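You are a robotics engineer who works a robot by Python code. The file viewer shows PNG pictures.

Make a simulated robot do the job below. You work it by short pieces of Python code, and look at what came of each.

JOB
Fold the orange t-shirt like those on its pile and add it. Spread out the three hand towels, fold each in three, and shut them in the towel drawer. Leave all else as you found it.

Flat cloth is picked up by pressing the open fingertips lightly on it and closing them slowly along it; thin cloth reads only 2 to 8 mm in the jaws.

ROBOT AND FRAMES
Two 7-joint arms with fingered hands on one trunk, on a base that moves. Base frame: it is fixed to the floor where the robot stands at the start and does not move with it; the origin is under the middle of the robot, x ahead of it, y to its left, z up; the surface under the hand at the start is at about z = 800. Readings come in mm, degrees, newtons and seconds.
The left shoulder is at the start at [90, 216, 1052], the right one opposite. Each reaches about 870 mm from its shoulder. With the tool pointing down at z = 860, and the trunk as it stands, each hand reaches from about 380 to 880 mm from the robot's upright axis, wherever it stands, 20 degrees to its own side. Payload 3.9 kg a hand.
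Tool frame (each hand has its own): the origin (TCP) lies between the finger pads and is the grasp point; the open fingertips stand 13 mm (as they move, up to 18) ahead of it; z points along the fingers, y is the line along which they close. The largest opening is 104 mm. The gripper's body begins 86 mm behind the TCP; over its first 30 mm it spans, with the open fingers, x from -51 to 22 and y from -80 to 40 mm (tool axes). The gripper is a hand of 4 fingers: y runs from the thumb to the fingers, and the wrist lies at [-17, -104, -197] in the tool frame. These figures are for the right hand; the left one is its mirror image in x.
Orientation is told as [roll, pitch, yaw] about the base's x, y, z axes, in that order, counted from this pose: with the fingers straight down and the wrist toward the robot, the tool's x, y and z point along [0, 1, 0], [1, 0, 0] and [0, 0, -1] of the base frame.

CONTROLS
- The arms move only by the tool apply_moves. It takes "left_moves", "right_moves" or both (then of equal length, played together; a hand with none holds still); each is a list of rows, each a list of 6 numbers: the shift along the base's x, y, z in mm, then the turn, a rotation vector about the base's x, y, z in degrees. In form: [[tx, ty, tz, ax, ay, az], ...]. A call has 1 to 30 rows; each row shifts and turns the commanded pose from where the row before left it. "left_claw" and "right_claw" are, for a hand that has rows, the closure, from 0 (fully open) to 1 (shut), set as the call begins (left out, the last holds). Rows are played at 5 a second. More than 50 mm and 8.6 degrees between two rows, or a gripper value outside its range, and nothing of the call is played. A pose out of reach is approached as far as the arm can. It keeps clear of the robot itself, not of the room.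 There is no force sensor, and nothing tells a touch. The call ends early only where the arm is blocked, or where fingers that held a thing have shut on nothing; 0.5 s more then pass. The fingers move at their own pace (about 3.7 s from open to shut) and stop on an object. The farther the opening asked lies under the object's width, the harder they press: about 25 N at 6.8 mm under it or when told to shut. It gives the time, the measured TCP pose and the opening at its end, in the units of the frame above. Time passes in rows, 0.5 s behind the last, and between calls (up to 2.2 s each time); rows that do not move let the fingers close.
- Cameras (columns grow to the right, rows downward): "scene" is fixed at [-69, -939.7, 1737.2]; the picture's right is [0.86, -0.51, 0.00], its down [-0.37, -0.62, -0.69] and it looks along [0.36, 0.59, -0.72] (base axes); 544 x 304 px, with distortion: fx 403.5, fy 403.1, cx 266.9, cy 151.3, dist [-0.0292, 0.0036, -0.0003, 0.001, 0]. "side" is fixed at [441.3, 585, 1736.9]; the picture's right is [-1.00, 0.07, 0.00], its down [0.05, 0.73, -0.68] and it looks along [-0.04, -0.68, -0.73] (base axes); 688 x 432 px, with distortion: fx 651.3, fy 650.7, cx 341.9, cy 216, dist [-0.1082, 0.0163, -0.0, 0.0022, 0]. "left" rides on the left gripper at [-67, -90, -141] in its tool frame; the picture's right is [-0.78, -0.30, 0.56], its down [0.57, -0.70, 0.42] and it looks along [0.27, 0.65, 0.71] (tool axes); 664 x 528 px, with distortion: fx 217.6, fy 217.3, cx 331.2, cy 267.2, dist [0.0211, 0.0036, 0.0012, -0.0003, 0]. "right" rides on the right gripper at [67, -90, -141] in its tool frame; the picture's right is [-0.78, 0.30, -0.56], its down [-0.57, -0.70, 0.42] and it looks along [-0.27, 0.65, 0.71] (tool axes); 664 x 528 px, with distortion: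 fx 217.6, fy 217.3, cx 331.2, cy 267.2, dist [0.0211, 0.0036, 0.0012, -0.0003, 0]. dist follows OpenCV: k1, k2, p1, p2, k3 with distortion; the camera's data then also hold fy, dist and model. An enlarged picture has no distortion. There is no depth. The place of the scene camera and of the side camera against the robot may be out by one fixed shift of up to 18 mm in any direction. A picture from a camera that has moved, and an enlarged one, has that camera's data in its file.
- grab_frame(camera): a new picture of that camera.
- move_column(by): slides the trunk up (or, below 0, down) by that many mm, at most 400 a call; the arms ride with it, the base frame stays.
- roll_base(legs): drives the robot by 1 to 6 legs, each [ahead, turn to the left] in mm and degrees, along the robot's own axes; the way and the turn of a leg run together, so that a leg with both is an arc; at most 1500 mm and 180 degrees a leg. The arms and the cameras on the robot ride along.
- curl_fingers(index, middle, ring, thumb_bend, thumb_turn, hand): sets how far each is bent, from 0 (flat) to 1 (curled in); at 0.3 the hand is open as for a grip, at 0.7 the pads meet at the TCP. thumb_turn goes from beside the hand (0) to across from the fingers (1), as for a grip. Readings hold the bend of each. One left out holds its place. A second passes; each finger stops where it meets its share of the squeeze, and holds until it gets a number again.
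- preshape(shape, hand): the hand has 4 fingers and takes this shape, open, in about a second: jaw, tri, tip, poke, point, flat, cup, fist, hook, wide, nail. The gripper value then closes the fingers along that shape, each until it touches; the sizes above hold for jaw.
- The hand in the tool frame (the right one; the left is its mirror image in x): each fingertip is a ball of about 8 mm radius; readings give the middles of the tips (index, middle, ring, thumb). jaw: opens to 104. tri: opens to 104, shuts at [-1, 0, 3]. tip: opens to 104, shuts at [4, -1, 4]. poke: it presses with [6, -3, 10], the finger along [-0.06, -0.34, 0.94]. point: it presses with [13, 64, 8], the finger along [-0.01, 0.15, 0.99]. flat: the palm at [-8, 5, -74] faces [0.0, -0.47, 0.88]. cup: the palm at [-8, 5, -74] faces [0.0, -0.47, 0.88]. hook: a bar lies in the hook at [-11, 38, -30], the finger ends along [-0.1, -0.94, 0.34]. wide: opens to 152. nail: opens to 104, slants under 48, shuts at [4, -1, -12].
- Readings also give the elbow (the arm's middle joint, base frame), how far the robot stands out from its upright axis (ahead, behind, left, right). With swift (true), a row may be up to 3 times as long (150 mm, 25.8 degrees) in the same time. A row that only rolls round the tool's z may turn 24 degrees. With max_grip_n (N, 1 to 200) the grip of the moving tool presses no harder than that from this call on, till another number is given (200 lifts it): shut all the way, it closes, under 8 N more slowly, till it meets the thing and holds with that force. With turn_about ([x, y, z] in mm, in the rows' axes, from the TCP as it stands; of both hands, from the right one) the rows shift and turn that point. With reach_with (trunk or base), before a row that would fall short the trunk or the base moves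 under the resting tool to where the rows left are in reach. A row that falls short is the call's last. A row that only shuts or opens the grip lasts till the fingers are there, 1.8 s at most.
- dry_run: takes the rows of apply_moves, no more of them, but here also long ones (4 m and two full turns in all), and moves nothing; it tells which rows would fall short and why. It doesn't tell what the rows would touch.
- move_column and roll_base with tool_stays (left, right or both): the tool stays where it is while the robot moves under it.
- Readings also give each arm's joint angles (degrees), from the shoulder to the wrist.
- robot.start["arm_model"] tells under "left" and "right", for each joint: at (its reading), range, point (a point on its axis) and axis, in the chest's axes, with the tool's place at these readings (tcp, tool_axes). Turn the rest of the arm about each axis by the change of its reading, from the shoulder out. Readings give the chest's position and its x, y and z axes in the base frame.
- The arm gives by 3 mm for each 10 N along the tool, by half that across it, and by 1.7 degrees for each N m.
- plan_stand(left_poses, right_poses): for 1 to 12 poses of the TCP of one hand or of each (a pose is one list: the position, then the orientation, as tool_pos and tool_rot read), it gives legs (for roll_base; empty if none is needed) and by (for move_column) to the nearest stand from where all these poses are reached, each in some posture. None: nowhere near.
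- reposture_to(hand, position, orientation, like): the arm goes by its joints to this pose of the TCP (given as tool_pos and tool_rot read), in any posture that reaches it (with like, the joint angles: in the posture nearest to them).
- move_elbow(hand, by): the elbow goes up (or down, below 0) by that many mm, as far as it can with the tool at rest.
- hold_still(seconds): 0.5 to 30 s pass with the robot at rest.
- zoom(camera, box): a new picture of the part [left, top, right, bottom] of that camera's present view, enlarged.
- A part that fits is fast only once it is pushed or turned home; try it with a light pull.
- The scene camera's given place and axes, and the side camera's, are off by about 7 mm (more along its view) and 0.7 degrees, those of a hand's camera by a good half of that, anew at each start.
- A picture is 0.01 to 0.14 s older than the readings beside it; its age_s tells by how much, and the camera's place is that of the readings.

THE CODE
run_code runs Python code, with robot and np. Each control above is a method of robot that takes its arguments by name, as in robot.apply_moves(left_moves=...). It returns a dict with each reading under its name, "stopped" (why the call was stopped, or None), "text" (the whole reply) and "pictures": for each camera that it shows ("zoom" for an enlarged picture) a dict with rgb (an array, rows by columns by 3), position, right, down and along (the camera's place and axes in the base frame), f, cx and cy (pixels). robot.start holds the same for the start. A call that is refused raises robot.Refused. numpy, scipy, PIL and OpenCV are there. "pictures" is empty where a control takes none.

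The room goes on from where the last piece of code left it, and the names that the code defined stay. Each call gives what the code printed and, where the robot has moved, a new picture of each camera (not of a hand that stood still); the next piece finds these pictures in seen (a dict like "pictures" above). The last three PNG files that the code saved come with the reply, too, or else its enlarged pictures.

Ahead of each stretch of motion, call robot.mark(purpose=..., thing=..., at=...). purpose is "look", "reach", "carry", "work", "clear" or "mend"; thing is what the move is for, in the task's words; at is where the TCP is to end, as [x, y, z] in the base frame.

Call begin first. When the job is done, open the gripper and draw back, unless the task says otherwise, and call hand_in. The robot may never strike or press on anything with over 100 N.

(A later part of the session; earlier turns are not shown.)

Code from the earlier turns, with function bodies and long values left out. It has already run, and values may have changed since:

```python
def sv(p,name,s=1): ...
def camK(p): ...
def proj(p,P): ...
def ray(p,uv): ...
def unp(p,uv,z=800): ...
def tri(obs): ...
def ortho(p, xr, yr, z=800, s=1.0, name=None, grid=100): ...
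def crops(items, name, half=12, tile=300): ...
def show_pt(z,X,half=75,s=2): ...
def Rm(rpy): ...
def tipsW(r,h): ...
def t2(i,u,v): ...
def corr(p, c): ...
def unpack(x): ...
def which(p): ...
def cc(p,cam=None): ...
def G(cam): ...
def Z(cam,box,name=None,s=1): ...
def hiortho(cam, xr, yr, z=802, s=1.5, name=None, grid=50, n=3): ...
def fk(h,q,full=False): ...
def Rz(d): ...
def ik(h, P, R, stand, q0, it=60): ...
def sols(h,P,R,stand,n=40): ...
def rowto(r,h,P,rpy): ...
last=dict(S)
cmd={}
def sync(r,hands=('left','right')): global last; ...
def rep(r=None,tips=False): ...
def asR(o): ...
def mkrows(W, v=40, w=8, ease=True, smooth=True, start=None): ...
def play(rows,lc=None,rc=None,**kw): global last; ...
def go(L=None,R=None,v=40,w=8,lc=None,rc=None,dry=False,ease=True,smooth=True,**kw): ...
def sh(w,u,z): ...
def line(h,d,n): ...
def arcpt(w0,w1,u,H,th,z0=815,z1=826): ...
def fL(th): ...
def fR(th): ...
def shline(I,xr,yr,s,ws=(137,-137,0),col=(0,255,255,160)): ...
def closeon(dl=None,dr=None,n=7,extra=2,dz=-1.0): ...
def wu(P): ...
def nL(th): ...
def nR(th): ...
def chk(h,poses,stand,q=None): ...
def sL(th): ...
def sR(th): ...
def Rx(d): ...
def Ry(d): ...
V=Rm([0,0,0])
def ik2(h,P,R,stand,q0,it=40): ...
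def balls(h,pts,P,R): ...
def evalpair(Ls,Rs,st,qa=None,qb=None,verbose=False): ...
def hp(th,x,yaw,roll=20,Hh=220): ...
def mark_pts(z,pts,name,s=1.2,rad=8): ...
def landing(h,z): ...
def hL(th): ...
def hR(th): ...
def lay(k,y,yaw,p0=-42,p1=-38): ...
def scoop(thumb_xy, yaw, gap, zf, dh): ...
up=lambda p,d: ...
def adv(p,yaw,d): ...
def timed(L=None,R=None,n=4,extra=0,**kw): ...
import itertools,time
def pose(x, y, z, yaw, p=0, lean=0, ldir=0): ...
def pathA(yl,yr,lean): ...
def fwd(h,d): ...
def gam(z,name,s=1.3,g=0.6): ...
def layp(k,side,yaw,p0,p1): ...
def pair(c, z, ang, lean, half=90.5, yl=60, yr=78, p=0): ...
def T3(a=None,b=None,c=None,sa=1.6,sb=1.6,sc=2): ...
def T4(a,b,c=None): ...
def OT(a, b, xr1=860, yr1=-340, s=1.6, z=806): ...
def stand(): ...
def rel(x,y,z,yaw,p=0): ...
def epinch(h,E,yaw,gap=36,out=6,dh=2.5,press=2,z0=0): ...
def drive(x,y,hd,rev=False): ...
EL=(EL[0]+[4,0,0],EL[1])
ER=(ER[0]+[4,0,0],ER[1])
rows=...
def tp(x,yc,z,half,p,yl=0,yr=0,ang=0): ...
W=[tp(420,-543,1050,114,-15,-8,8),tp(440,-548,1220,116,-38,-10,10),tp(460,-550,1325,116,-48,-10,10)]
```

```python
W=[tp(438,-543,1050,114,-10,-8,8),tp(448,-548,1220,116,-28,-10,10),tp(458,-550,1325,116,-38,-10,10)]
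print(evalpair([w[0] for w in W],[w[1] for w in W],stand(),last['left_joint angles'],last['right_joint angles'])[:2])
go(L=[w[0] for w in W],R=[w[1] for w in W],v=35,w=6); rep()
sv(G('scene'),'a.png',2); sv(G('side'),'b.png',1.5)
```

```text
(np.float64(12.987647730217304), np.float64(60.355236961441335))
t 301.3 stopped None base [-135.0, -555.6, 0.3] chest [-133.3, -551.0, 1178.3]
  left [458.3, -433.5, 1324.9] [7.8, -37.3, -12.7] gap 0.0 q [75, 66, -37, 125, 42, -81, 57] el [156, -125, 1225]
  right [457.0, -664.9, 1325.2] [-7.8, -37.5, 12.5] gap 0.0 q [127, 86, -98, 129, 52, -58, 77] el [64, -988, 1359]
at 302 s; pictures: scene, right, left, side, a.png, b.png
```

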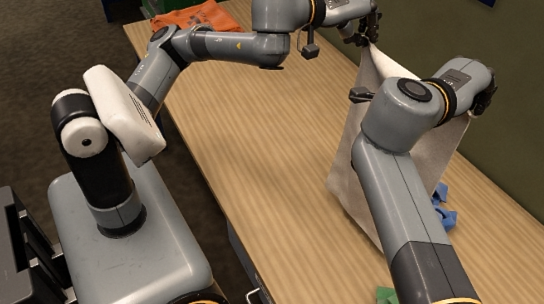

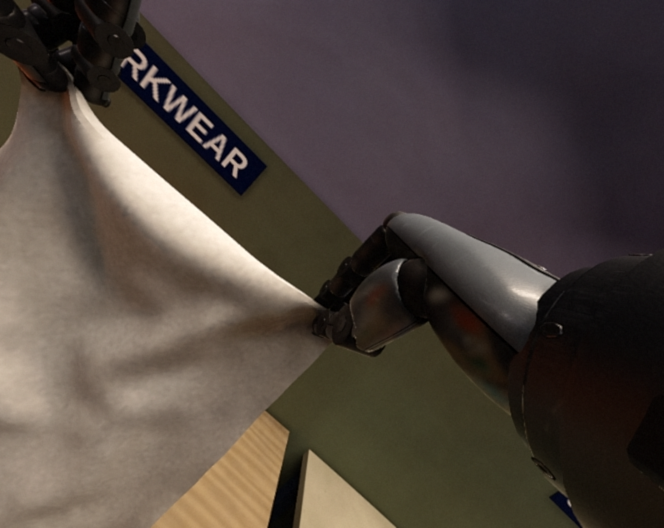

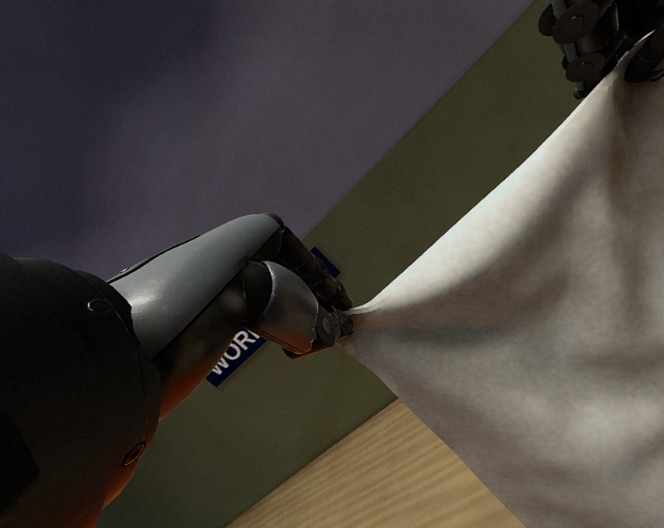

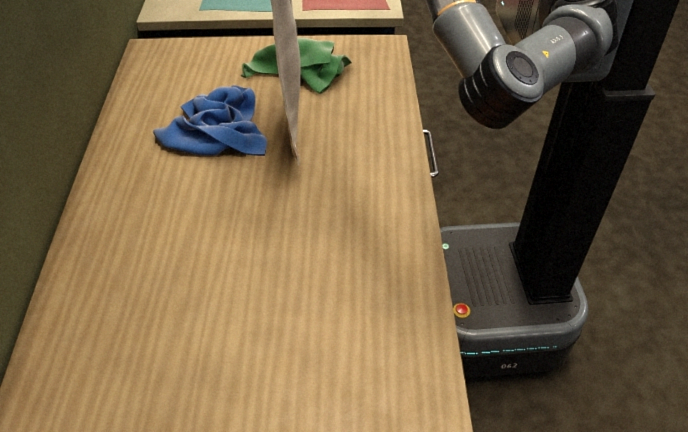

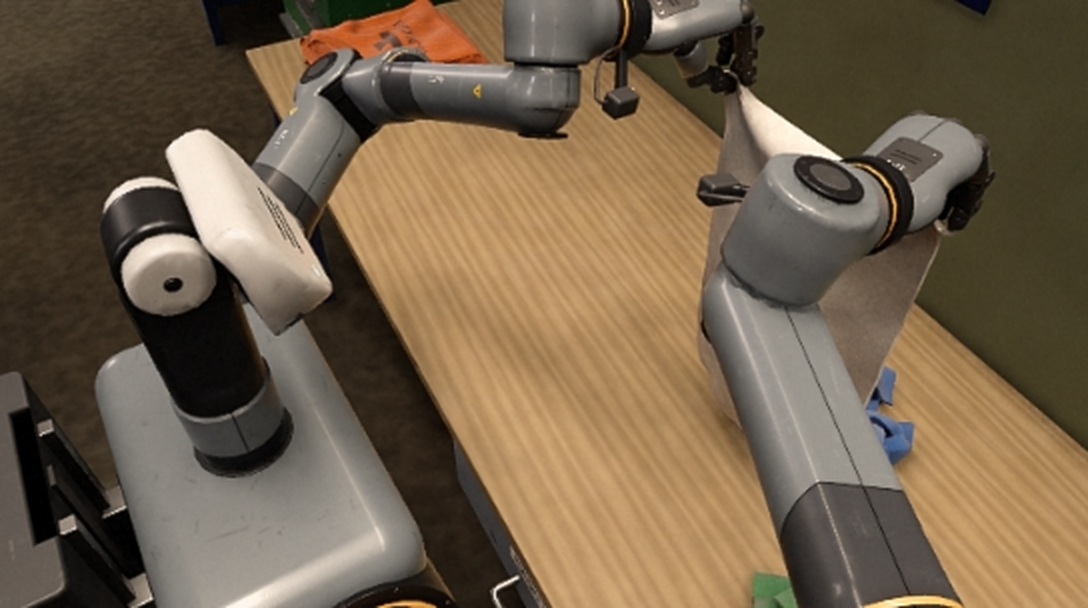

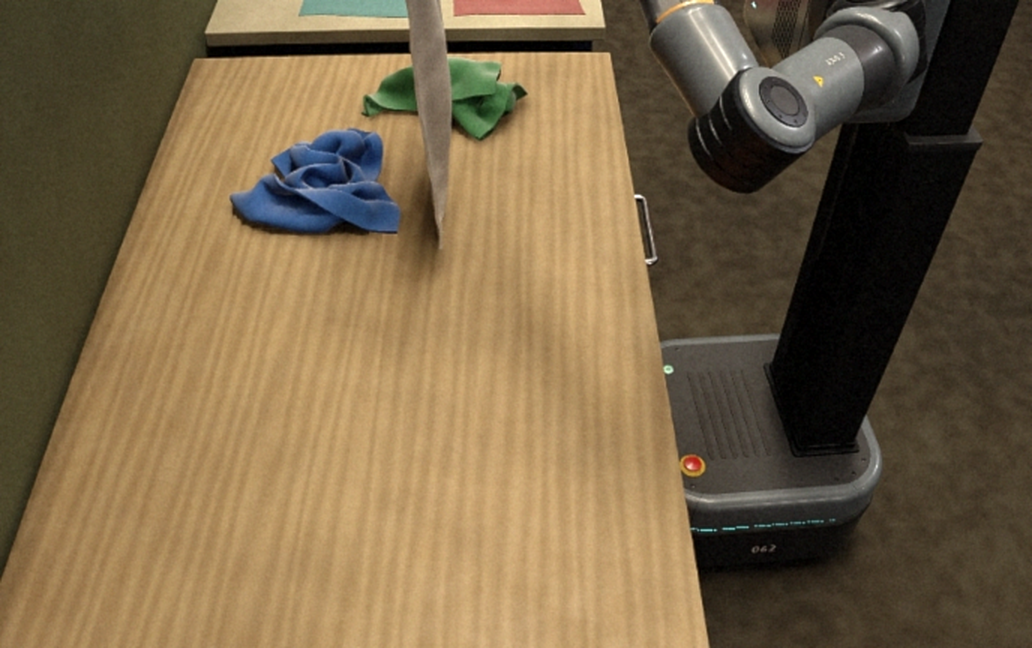

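```python
pd=G('side')
for z in (820,835,850): print(z,unp(pd,(293.5,164),z))
robot.mark(purpose='carry',thing='white hand towel to a free part of the table',at=[140,290,1325])
drive(-460,190,-3); rep()
```

```text
820 [[ 452.6 -440.3  820. ]]
835 [[ 452.3 -423.6  835. ]]
850 [[ 452. -407.  850.]]
[[0.0, 113.3], [813.4, 0.0], [0.0, -116.6]] None
t 318.0 stopped None base [-482.3, 177.0, 0.4] chest [-483.0, 178.6, 1178.3]
  left [108.2, 295.1, 1325.0] [7.7, -37.3, -12.9] gap 0.0 q [74, 66, -36, 125, 42, -81, 57] el [-193, 605, 1224]
  right [107.3, 62.8, 1324.5] [-7.7, -37.4, 12.3] gap 0.0 q [127, 86, -97, 129, 52, -58, 77] el [-286, -259, 1359]
at 318 s; pictures: scene, right, left, side
```

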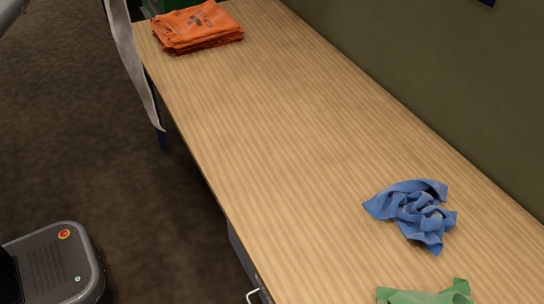

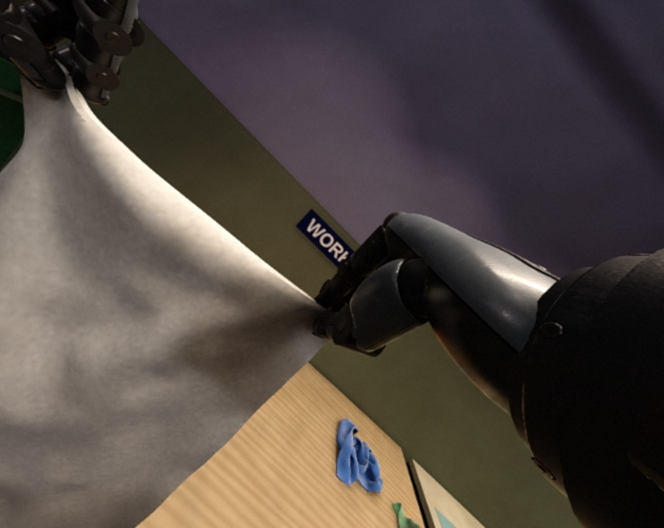

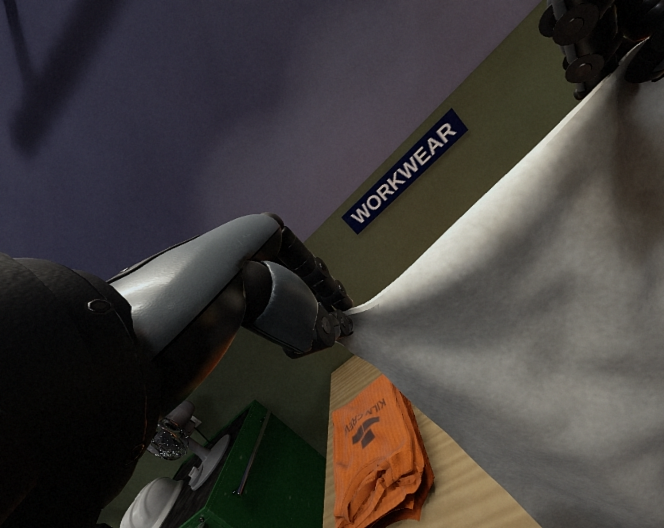

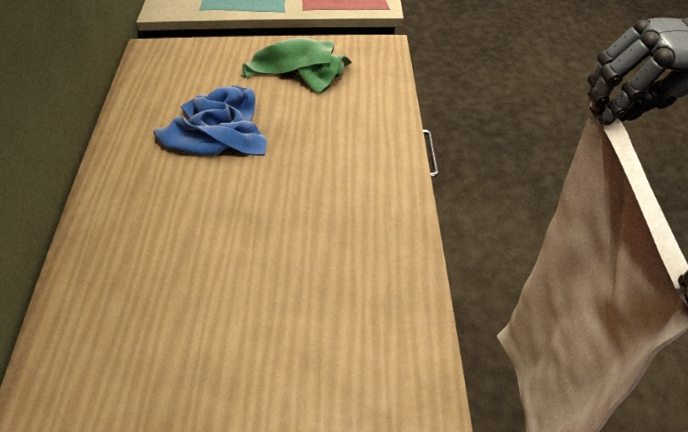

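```python
ps=G('scene'); pd=G('side'); print(tri([(ps,(165,131)),(pd,(498,336))]))
W=[tp(118,175,1130,116,-22,-10,10),tp(122,175,955,116,-8,-8,8)]
print(evalpair([w[0] for w in W],[w[1] for w in W],stand(),last['left_joint angles'],last['right_joint angles'])[:2])
robot.mark(purpose='work',thing='white hand towel: spread it out',at=[713,290,820])
go(L=[w[0] for w in W],R=[w[1] for w in W],v=45,w=6)
r=robot.roll_base(legs=[[470,0]]); sync(r); rep()
sv(G('scene'),'a.png',2); sv(G('side'),'b.png',1.5)
```

```text
(array([134.5,  29.2, 852.5]), [0.1, 0.1])
(np.float64(14.490422379679046), np.float64(64.35523696144139))
t 326.6 stopped None base [-7.4, 181.7, 0.4] chest [-8.9, 180.9, 1178.3]
  left [596.3, 292.8, 956.6] [1.0, -7.8, -8.1] gap 0.0 q [49, 58, -57, 119, 32, -70, 65] el [265, 606, 1099]
  right [596.4, 61.2, 956.8] [-1.0, -8.0, 7.9] gap 0.0 q [97, 70, -112, 121, 36, -47, 94] el [283, -233, 1275]
at 327 s; pictures: scene, right, left, side, a.png, b.png
```

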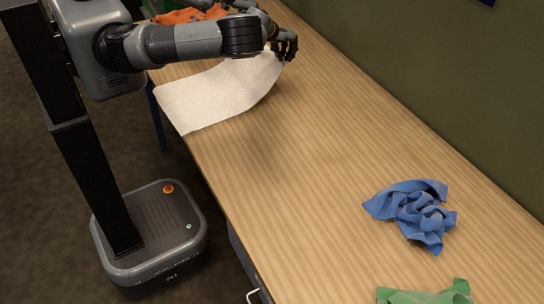

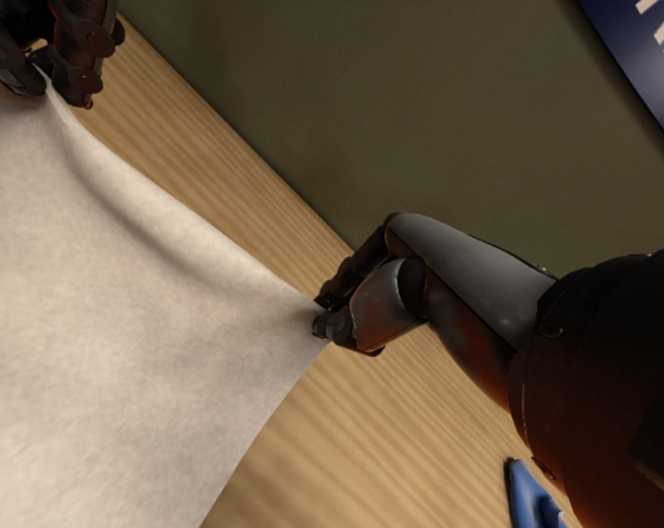

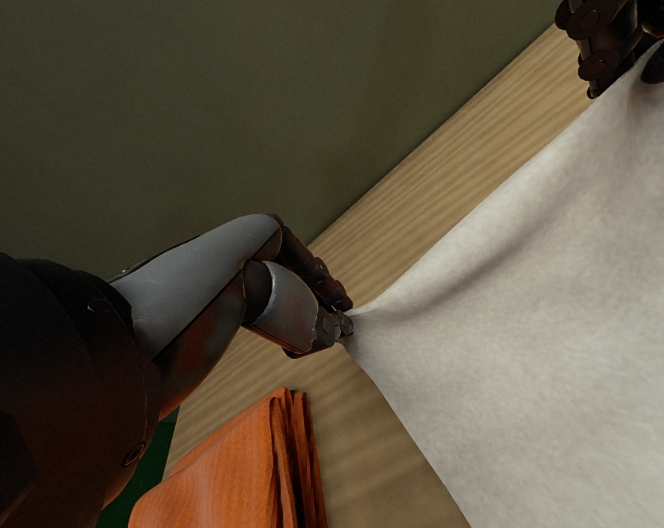

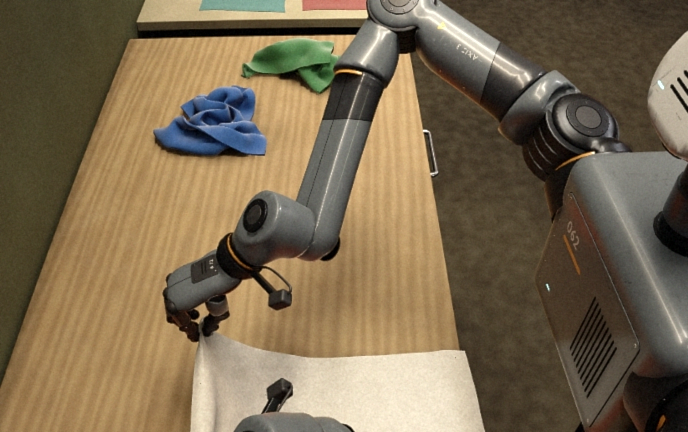

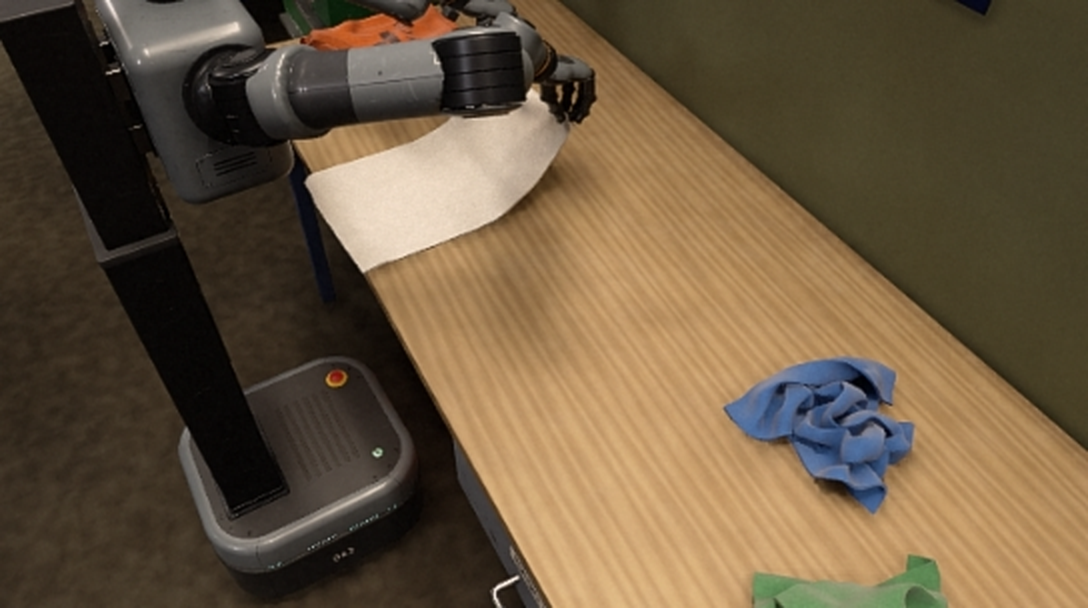

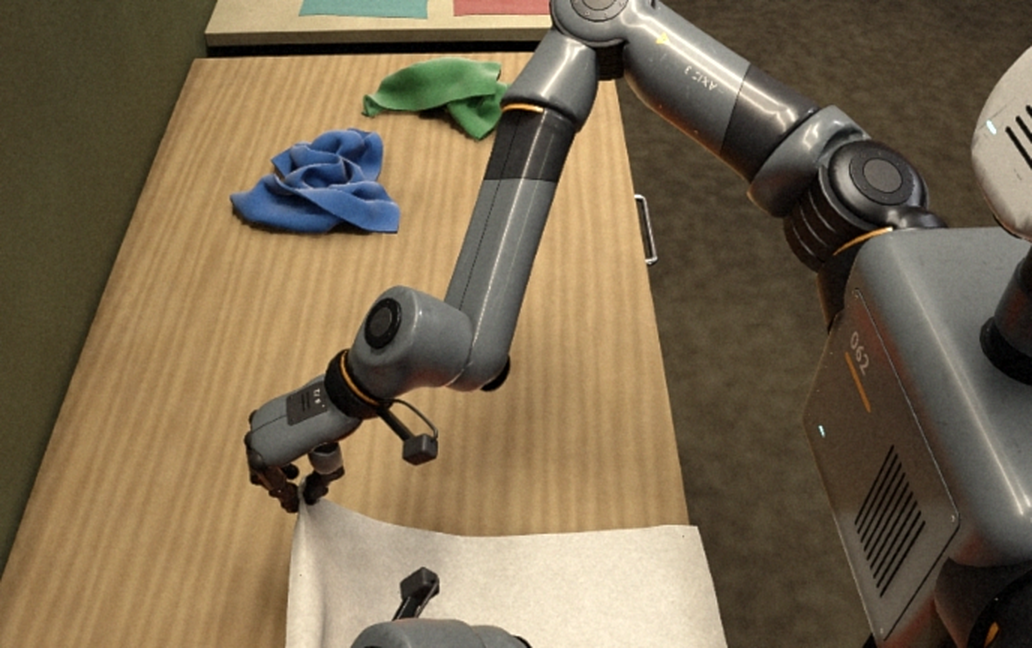

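```python
ZT={'left':804.,'right':799.5}
A=tp(680,177,880,116,0,-4,4); B=tp(712,177,820,116,4,0,0); B=(B[0],up(B[1],-4))
print(evalpair([A[0],B[0]],[A[1],B[1]],stand(),last['left_joint angles'],last['right_joint angles'])[:2])
go(L=[A[0],B[0]],R=[A[1],B[1]],v=25); rep()
robot.mark(purpose='clear',thing='white hand towel',at=[640,293,940])
play({h:np.r_[line(h,fwd(h,12)+[0,0,2],6)] for h in ('left','right')},lc=1-36/104,rc=1-36/104)
go(L=[(cmd['left'][0]+[0,0,40],None),rel(640,118,960,0,-3)],R=[(cmd['right'][0]+[0,0,44],None),rel(640,-118,960,0,-3)],v=35); rep()
hiortho('scene',(160,800),(-40,400),805,1.6,'a.png',50); ortho(G('left'),(400,800),(-40,400),805,2,'b.png',50)
```

```text
(np.float64(44.724167186446365), np.float64(38.08159868191383))
t 329.4 stopped None base [-7.5, 181.7, 0.4] chest [-8.2, 181.0, 1177.6]
  left [712.6, 292.5, 820.6] [0.0, 3.9, -0.1] gap 0.0 q [57, 32, -64, 70, 40, -59, 55] el [326, 493, 1064]
  right [712.3, 60.8, 815.8] [0.1, 4.1, 0.3] gap 0.0 q [86, 39, -113, 74, 64, -36, 77] el [361, -121, 1189]
t 333.0 stopped None base [-7.5, 181.7, 0.4] chest [-7.4, 181.0, 1177.9]
  left [632.9, 304.3, 958.7] [-0.1, -2.9, 0.6] gap 34.8 q [54, 52, -56, 109, 37, -76, 66] el [289, 582, 1100]
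  right [634.5, 67.8, 959.0] [0.0, -2.9, 0.4] gap 35.2 q [101, 61, -112, 111, 52, -48, 92] el [309, -197, 1286]
at 333 s; pictures: scene, right, left, side, a.png, b.png
```

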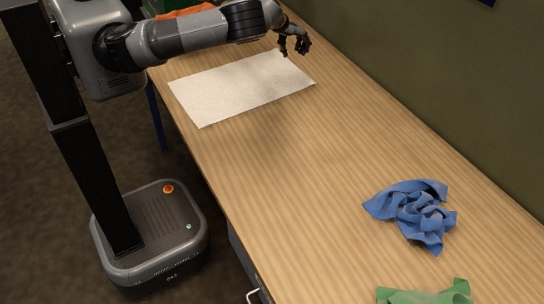

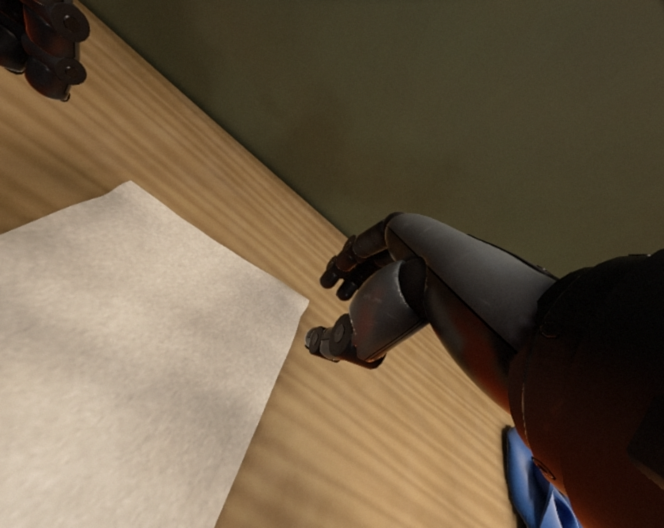

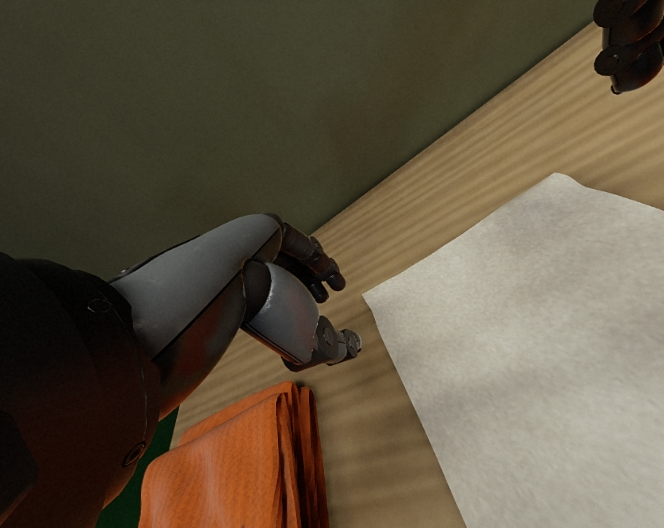

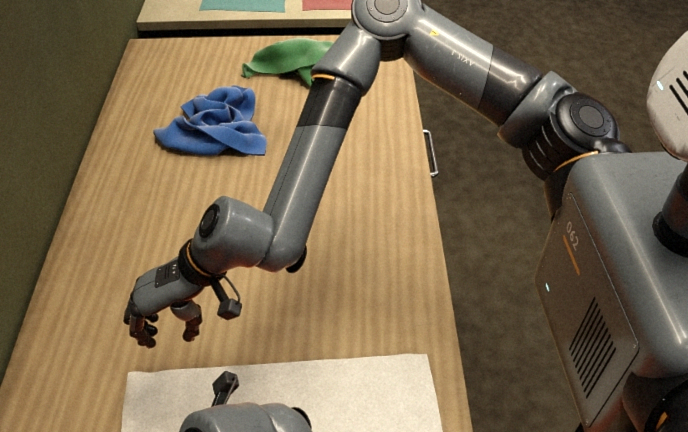

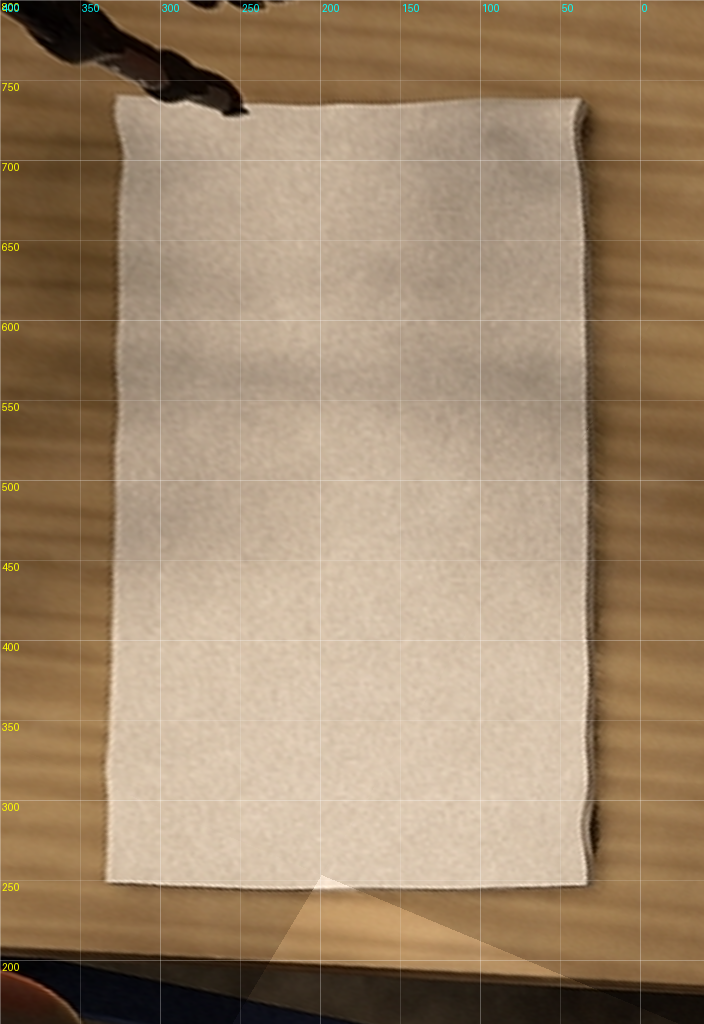

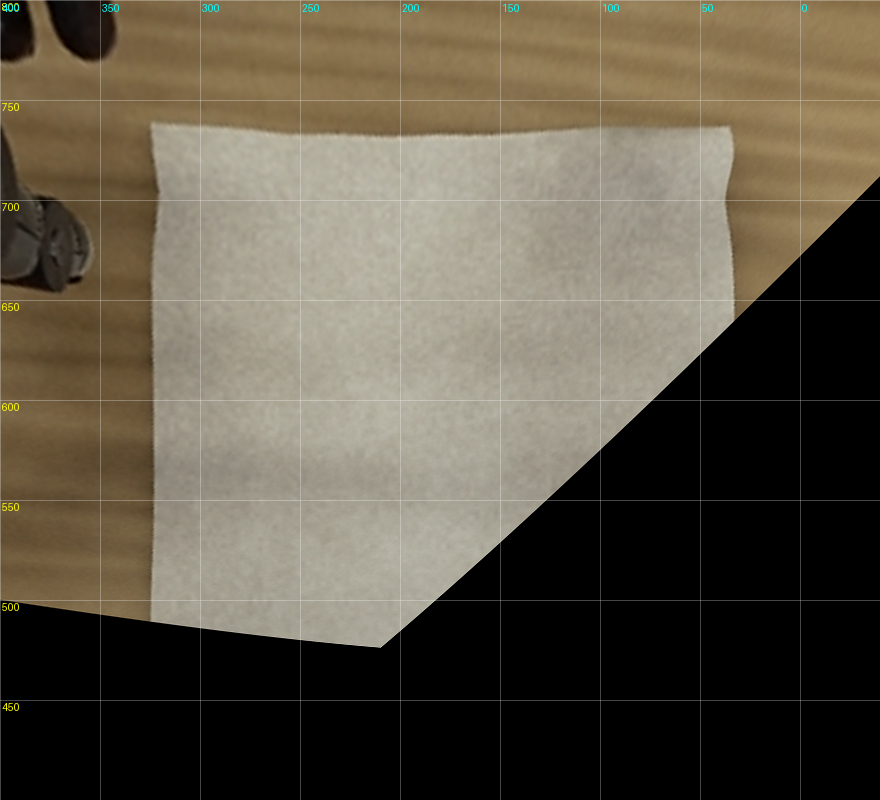

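```python
qa0=np.array(last['left_joint angles']);qb0=np.array(last['right_joint angles'])
res=[]
for st in itertools.product([-60,-10,40],[-720,-640,-560],[0,15,30],[1178]):
    EL=epinch('left',(545,-489),72); 
    Ls=[pose(500,-450,960,20),up(EL,60),EL,pose(540,-470,890,25),pose(540,-470,890,25)]
    Rs=[pose(660,-720,960,0),pose(680,-730,960,0),pose(680,-730,960,0),pose(712,-590,900,5),pose(712,-590,835,5)]
    m,c,_,_=evalpair(Ls,Rs,st,qa0,qb0); res.append((round(m),round(c),st))
res.sort(key=lambda r:-r[0])
for r in res[:8]: print(r)
evalpair(Ls,Rs,res[0][2],qa0,qb0,True)
```

```text
(18, 38, (-60, -720, 30, 1178))
(17, 38, (-10, -720, 30, 1178))
(17, 38, (-10, -640, 30, 1178))
(16, 37, (-60, -720, 15, 1178))
(15, 38, (-60, -640, 15, 1178))
(15, 35, (-60, -560, 15, 1178))
(15, 38, (-10, -720, 15, 1178))
(14, 38, (-10, -640, 15, 1178))
 L [ 500 -450  960] [ 67  32 -65  98  40 -79  67] e0 elz1107 | R [ 660 -720  960] [ 48  80 -55 110  49 -71  79] e0 elz1172 | m34 clr111
 L [ 539 -508  875] [ 78   0 -80  56  46 -94 115] e0 elz1114 | R [ 680 -730  960] [ 48  79 -54 105  50 -70  76] e0 elz1169 | m21 clr39
 L [ 539 -508  815] [ 73  -5 -82  46  42 -87 115] e0 elz1085 | R [ 680 -730  960] [ 48  79 -54 105  50 -70  76] e0 elz1169 | m18 clr66
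 L [ 540 -470  890] [ 66  20 -70  81  33 -73  73] e0 elz1083 | R [ 712 -590  900] [ 57  50 -59  78  40 -69  70] e0 elz1105 | m42 clr48
 L [ 540 -470  890] [ 66  20 -70  81  33 -73  73] e0 elz1082 | R [ 712 -590  835] [ 53  45 -61  72  35 -63  72] e0 elz1075 | m42 clr38
at 333 s; pictures: none, as the robot has not moved
```

```python
robot.mark(purpose='reach',thing='blue hand towel',at=[539,-508,815])
drive(-60,-590,16); rep()
EL=epinch('left',(543,-489),72)
Lw=[up(EL,95)];Rw=[pose(690,-720,960,5)]
print(evalpair(Lw+[EL],Rw*2,stand(),last['left_joint angles'],last['right_joint angles'],True)[:2])
_=go(L=Lw,R=Rw,dry=True)
pl=G('left');pr=G('right'); sv(pl,'a.png',1.4); sv(pr,'b.png',1.4)
```

```text
[[0.0, -94.3], [773.5, 0.0], [0.0, 109.9]] None
t 345.8 stopped None base [-59.8, -592.2, 15.3] chest [-56.4, -593.5, 1177.6]
  left [529.4, -307.0, 959.1] [0.0, -2.9, 15.7] gap 34.8 q [55, 53, -56, 109, 38, -75, 66] el [126, -128, 1104]
  right [592.8, -535.1, 958.8] [0.0, -2.9, 15.6] gap 35.2 q [101, 61, -112, 111, 52, -48, 92] el [348, -876, 1285]
 L [ 537 -508  910] [  88   11  -88   72   66 -100  136] e0 elz1172 | R [ 690 -720  960] [ 53  68 -54  95  53 -63  54] e0 elz1147 | m15 clr12
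 L [ 537 -508  815] [ 74   3 -85  60  50 -97 132] e0 elz1091 | R [ 690 -720  960] [ 53  68 -54  95  53 -63  54] e0 elz1146 | m18 clr70
(np.float64(14.503662739415034), np.float64(12.440334687895742))
9 rows: every row is in reach
left fingertips at the last pose, as now bent (base frame): [[553.0, -488.0, 904.0], [534.0, -481.0, 904.0], [514.0, -474.0, 907.0], [528.0, -534.0, 907.0]]
right fingertips at the last pose, as now bent (base frame): [[715.0, -709.0, 955.0], [717.0, -729.0, 955.0], [719.0, -750.0, 959.0], [663.0, -723.0, 956.0]]
at 346 s; pictures: scene, right, left, side, a.png, b.png
```

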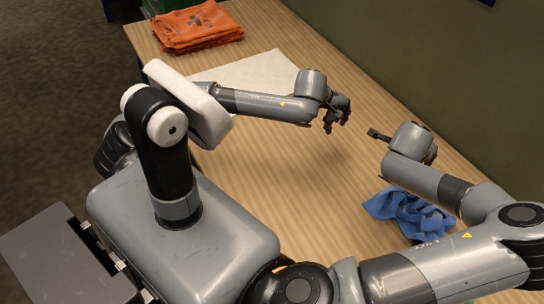

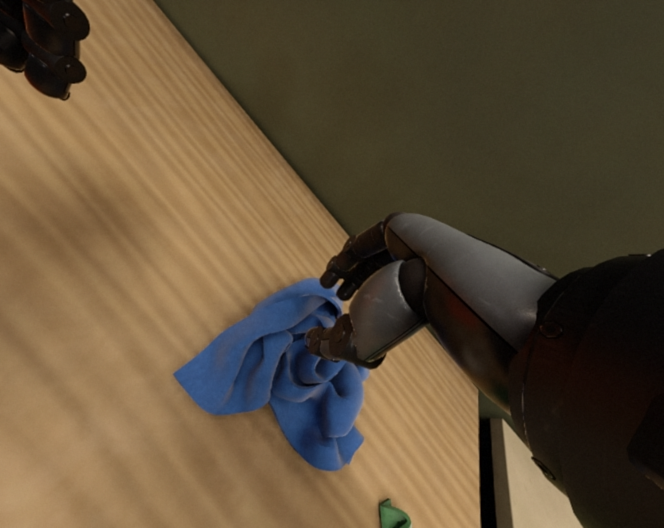

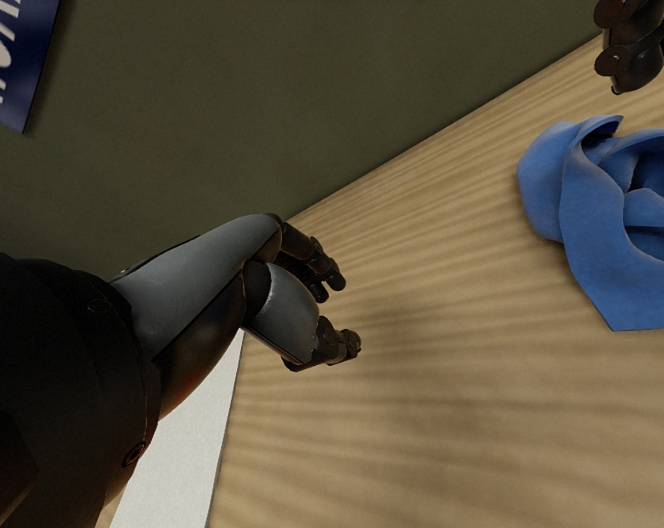

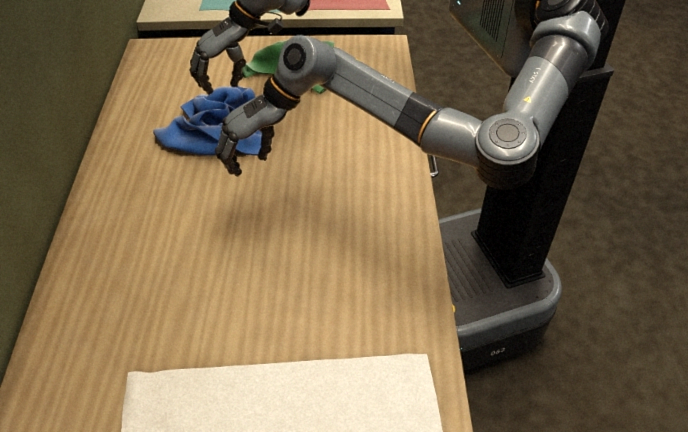

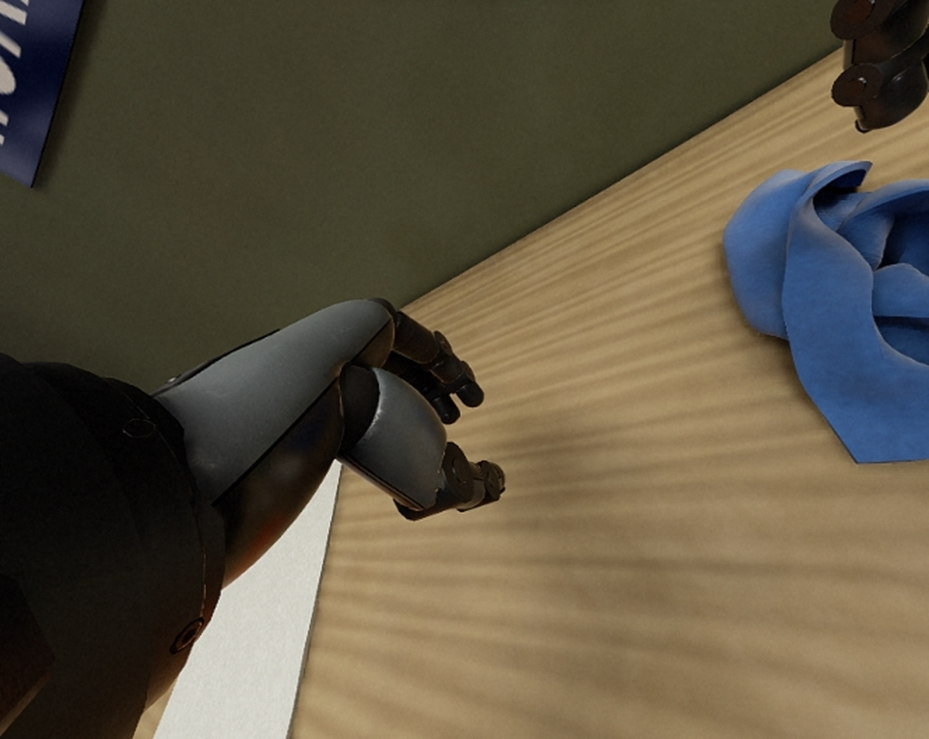

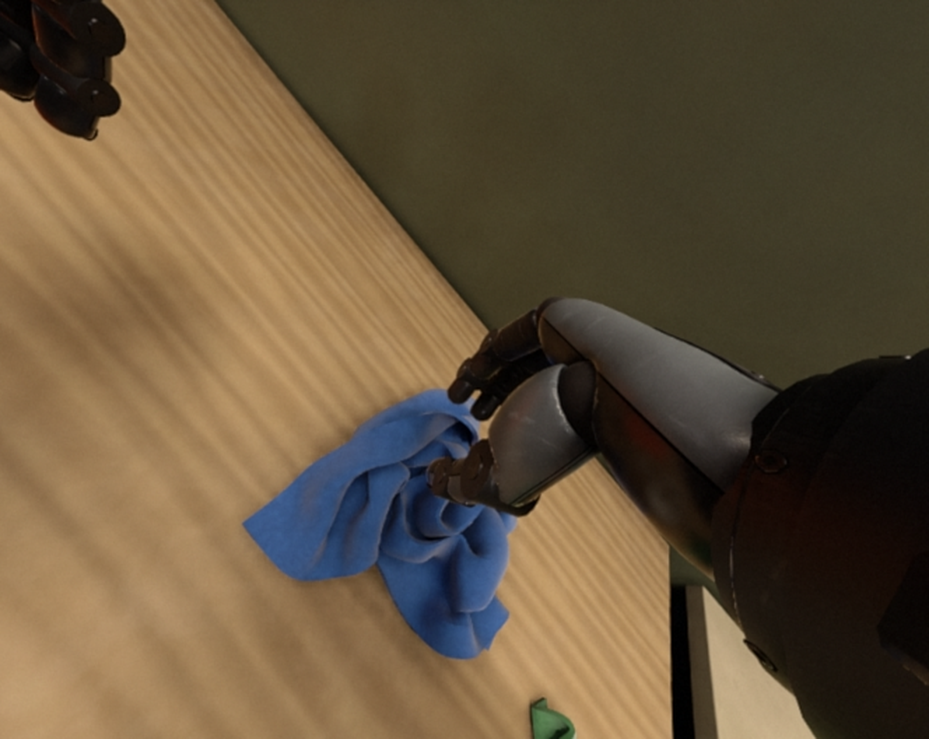

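```python
EL=epinch('left',(549,-491),72,press=2)
go(L=[up(EL,70)],R=[pose(700,-730,965,5)],v=35); rep(tips=True)
zl=Z('left',[300,120,620,440]); zr=Z('right',[60,100,380,420]); LL=landing('left',808); print(LL.round())
mark_pts(zl,LL,'a.png',1.5); mark_pts(zr,LL,'b.png',1.5)
```

```text
t 348.7 stopped None base [-59.8, -592.2, 15.2] chest [-56.3, -593.7, 1177.2]
  left [542.6, -511.5, 884.1] [0.2, 1.2, 72.1] gap 34.8 q [73, 4, -73, 65, 43, -108, 127] el [247, -355, 1096]
     bend [0.56, 0.56, 0.56, 0.57, 1.0] tips [[-8.6, 24.6, 4.2], [10.7, 24.6, 3.8], [31.7, 25.5, 0.8], [-0.1, -27.8, 2.8]] cmd [ 542.8 -510.   884.8]
  right [699.7, -731.2, 965.1] [-0.1, -0.1, 5.0] gap 35.2 q [99, 74, -117, 95, 70, -38, 67] el [318, -935, 1283]
     bend [0.56, 0.56, 0.57, 0.57, 1.0] tips [[8.8, 25.8, 3.3], [-10.7, 26.2, 4.1], [-32.5, 25.8, -0.3], [-0.3, -27.6, 3.0]] cmd [ 700. -730.  965.]
[[ 558. -491.  808.]
 [ 540. -485.  808.]
 [ 520. -478.  808.]
 [ 534. -538.  808.]]
at 349 s; pictures: scene, right, left, side, a.png, b.png
```

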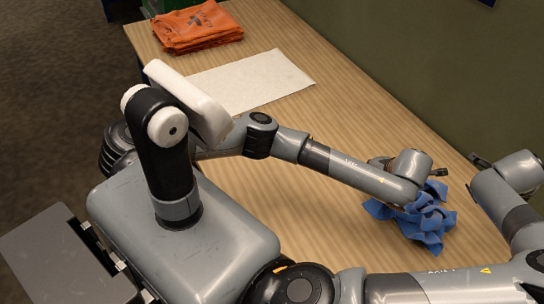

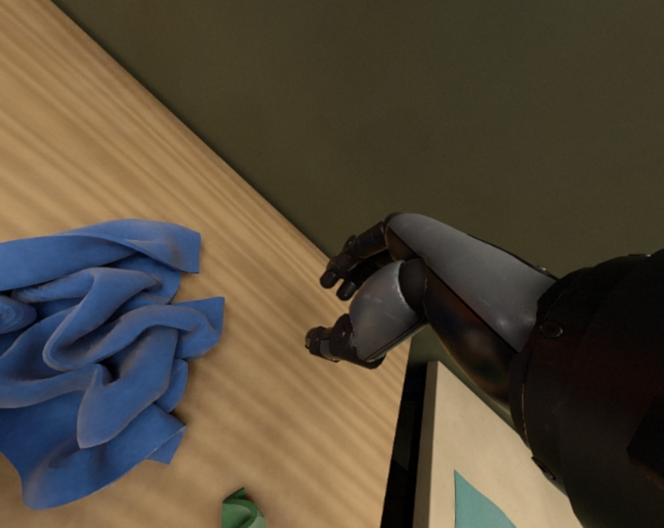

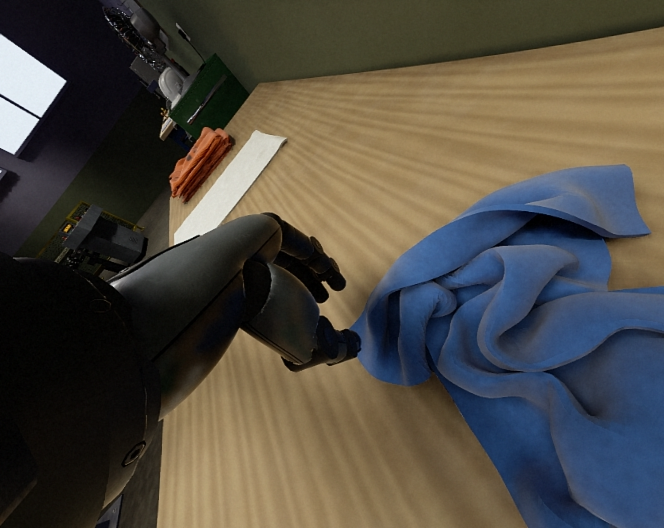

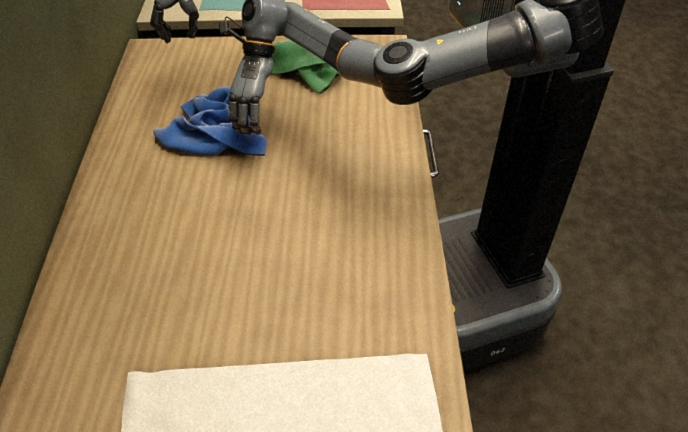

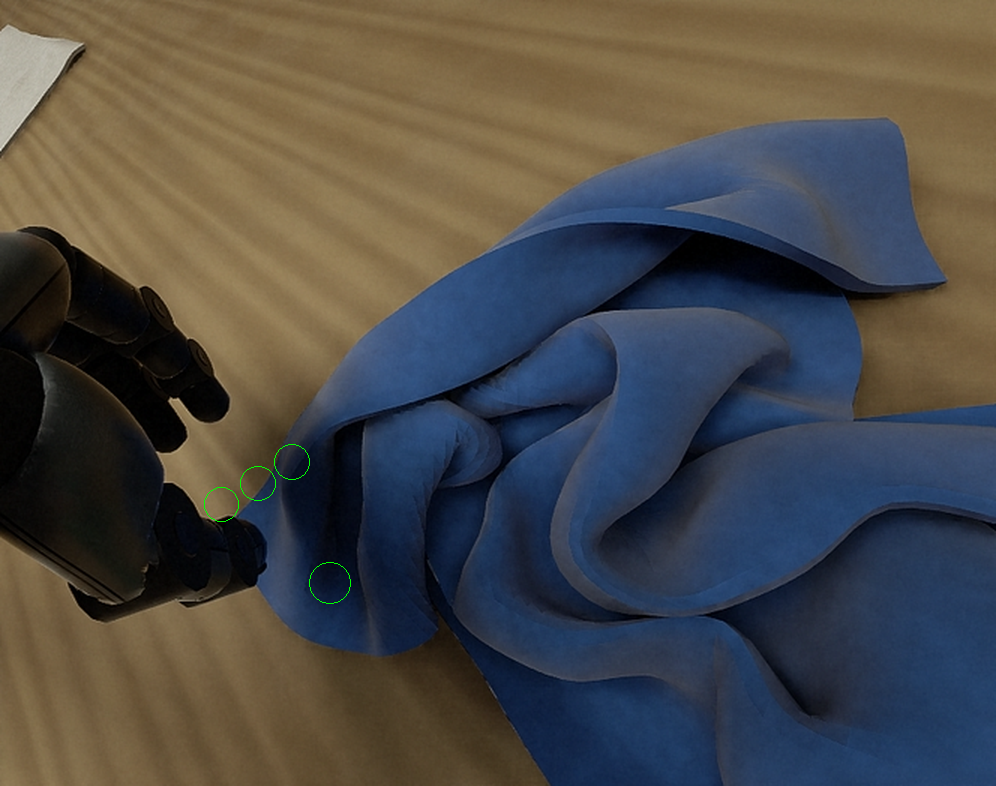

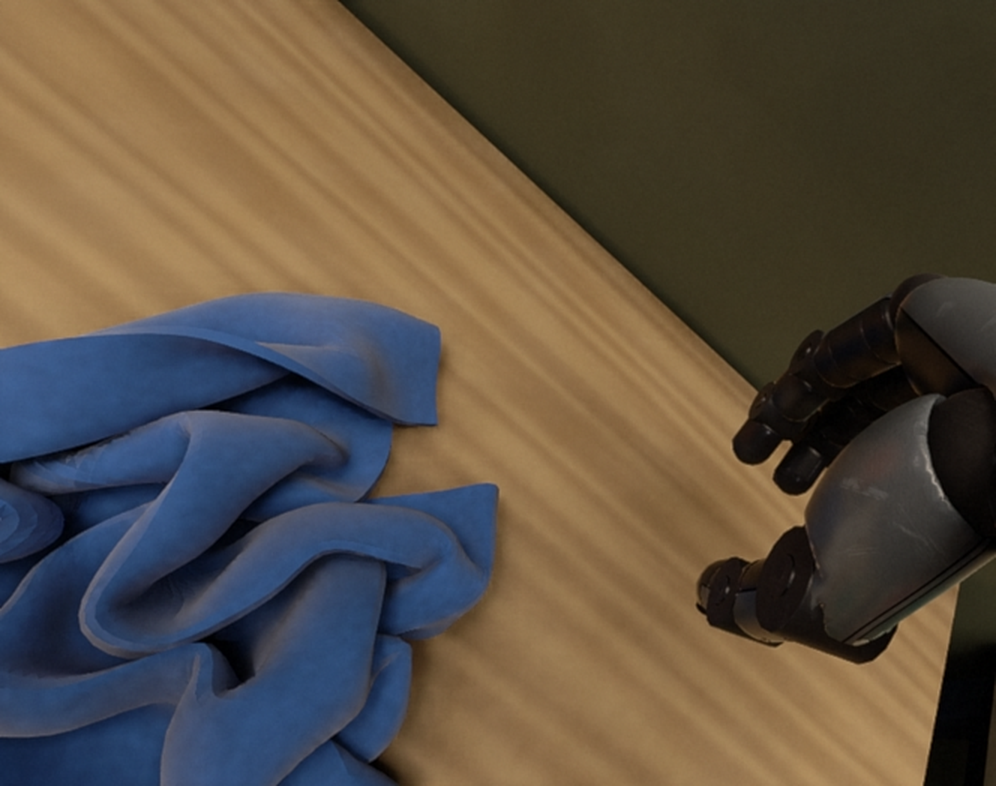

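```python
zl0,zr0=zl,zr; pl0=G('left'); pr0=G('right')
EL=(EL[0]+[-1,8,0],EL[1])
go(L=[up(EL,18),EL],v=18); print(last['left_tool_pos'],cmd['left'][0],tipsW(last,'left').round(1))
Z('left',[270,230,430,380],'a.png',1.2)
```

```text
[542.0, -503.8, 816.7] [ 541.84 -501.96  814.85] [[ 557.7 -483.1  811.9]
 [ 539.3 -477.2  812.4]
 [ 519.7 -469.8  815.4]
 [ 533.5 -530.3  814.5]]
at 350 s; pictures: scene, left, side, a.png
```

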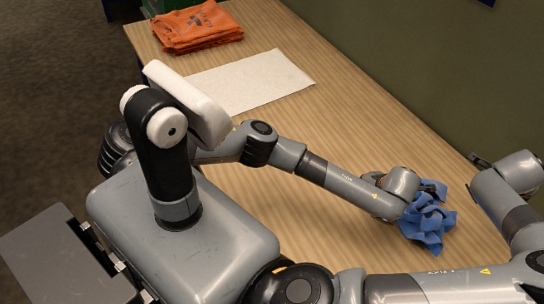

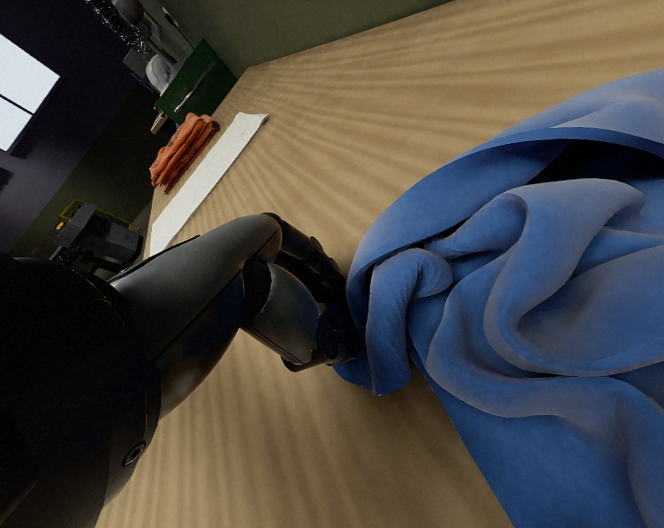

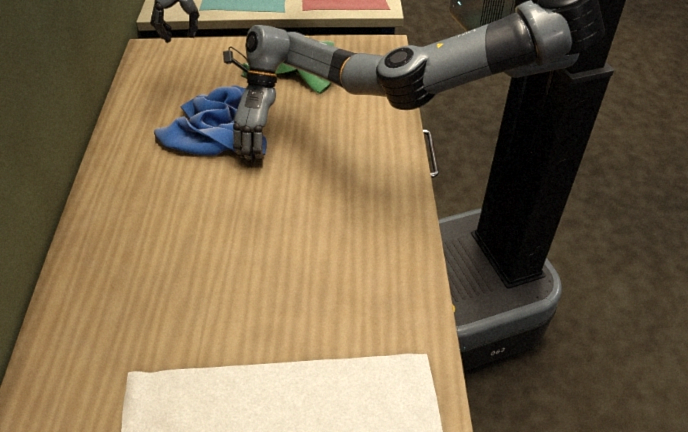

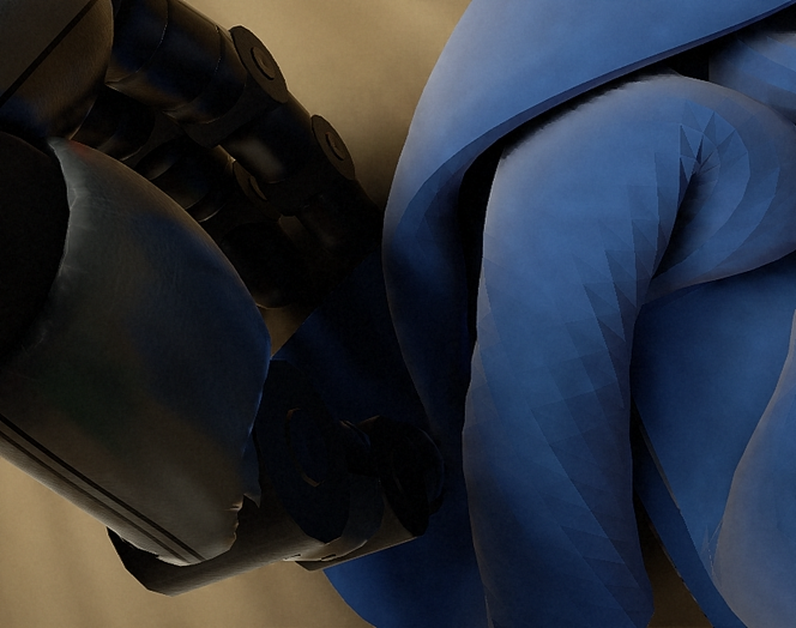

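```python
play({'left':np.r_[line('left',fwd('left',-8)+[0,0,-1.5],6),np.zeros((2,6))]},lc=1)
robot.mark(purpose='carry',thing='blue hand towel: lift one corner',at=[545,-470,880])
go(L=[(cmd['left'][0]+[0,3,35],None),pose(545,-468,885,25)],v=20,w=8); rep(tips=True)
pl=G('left');pr=G('right'); zr=Z('right',[0,130,300,400],'b.png',1.5); zd=Z('side',[135,70,295,180],'a.png',1.5)
```

```text
t 355.1 stopped None base [-59.8, -592.2, 15.2] chest [-56.4, -593.7, 1177.9]
  left [545.4, -469.1, 884.2] [0.0, 0.2, 25.0] gap 0.0 q [72, 30, -81, 94, 38, -80, 96] el [222, -229, 1120]
     bend [0.7, 0.71, 0.72, 0.65, 1.0] tips [[-7.1, 3.4, 4.3], [11.7, 1.2, 4.3], [29.0, 1.0, 1.4], [-0.3, -13.4, 1.5]] cmd [ 545. -468.  885.]
  right [699.9, -731.2, 965.0] [-0.1, -0.1, 5.0] gap 35.2 q [99, 74, -117, 95, 70, -38, 67] el [318, -935, 1283]
     bend [0.56, 0.56, 0.57, 0.57, 1.0] tips [[8.8, 25.8, 3.3], [-10.7, 26.2, 4.1], [-32.5, 25.8, -0.3], [-0.3, -27.6, 3.0]] cmd [ 700. -730.  965.]
at 355 s; pictures: scene, left, side, b.png, a.png
```

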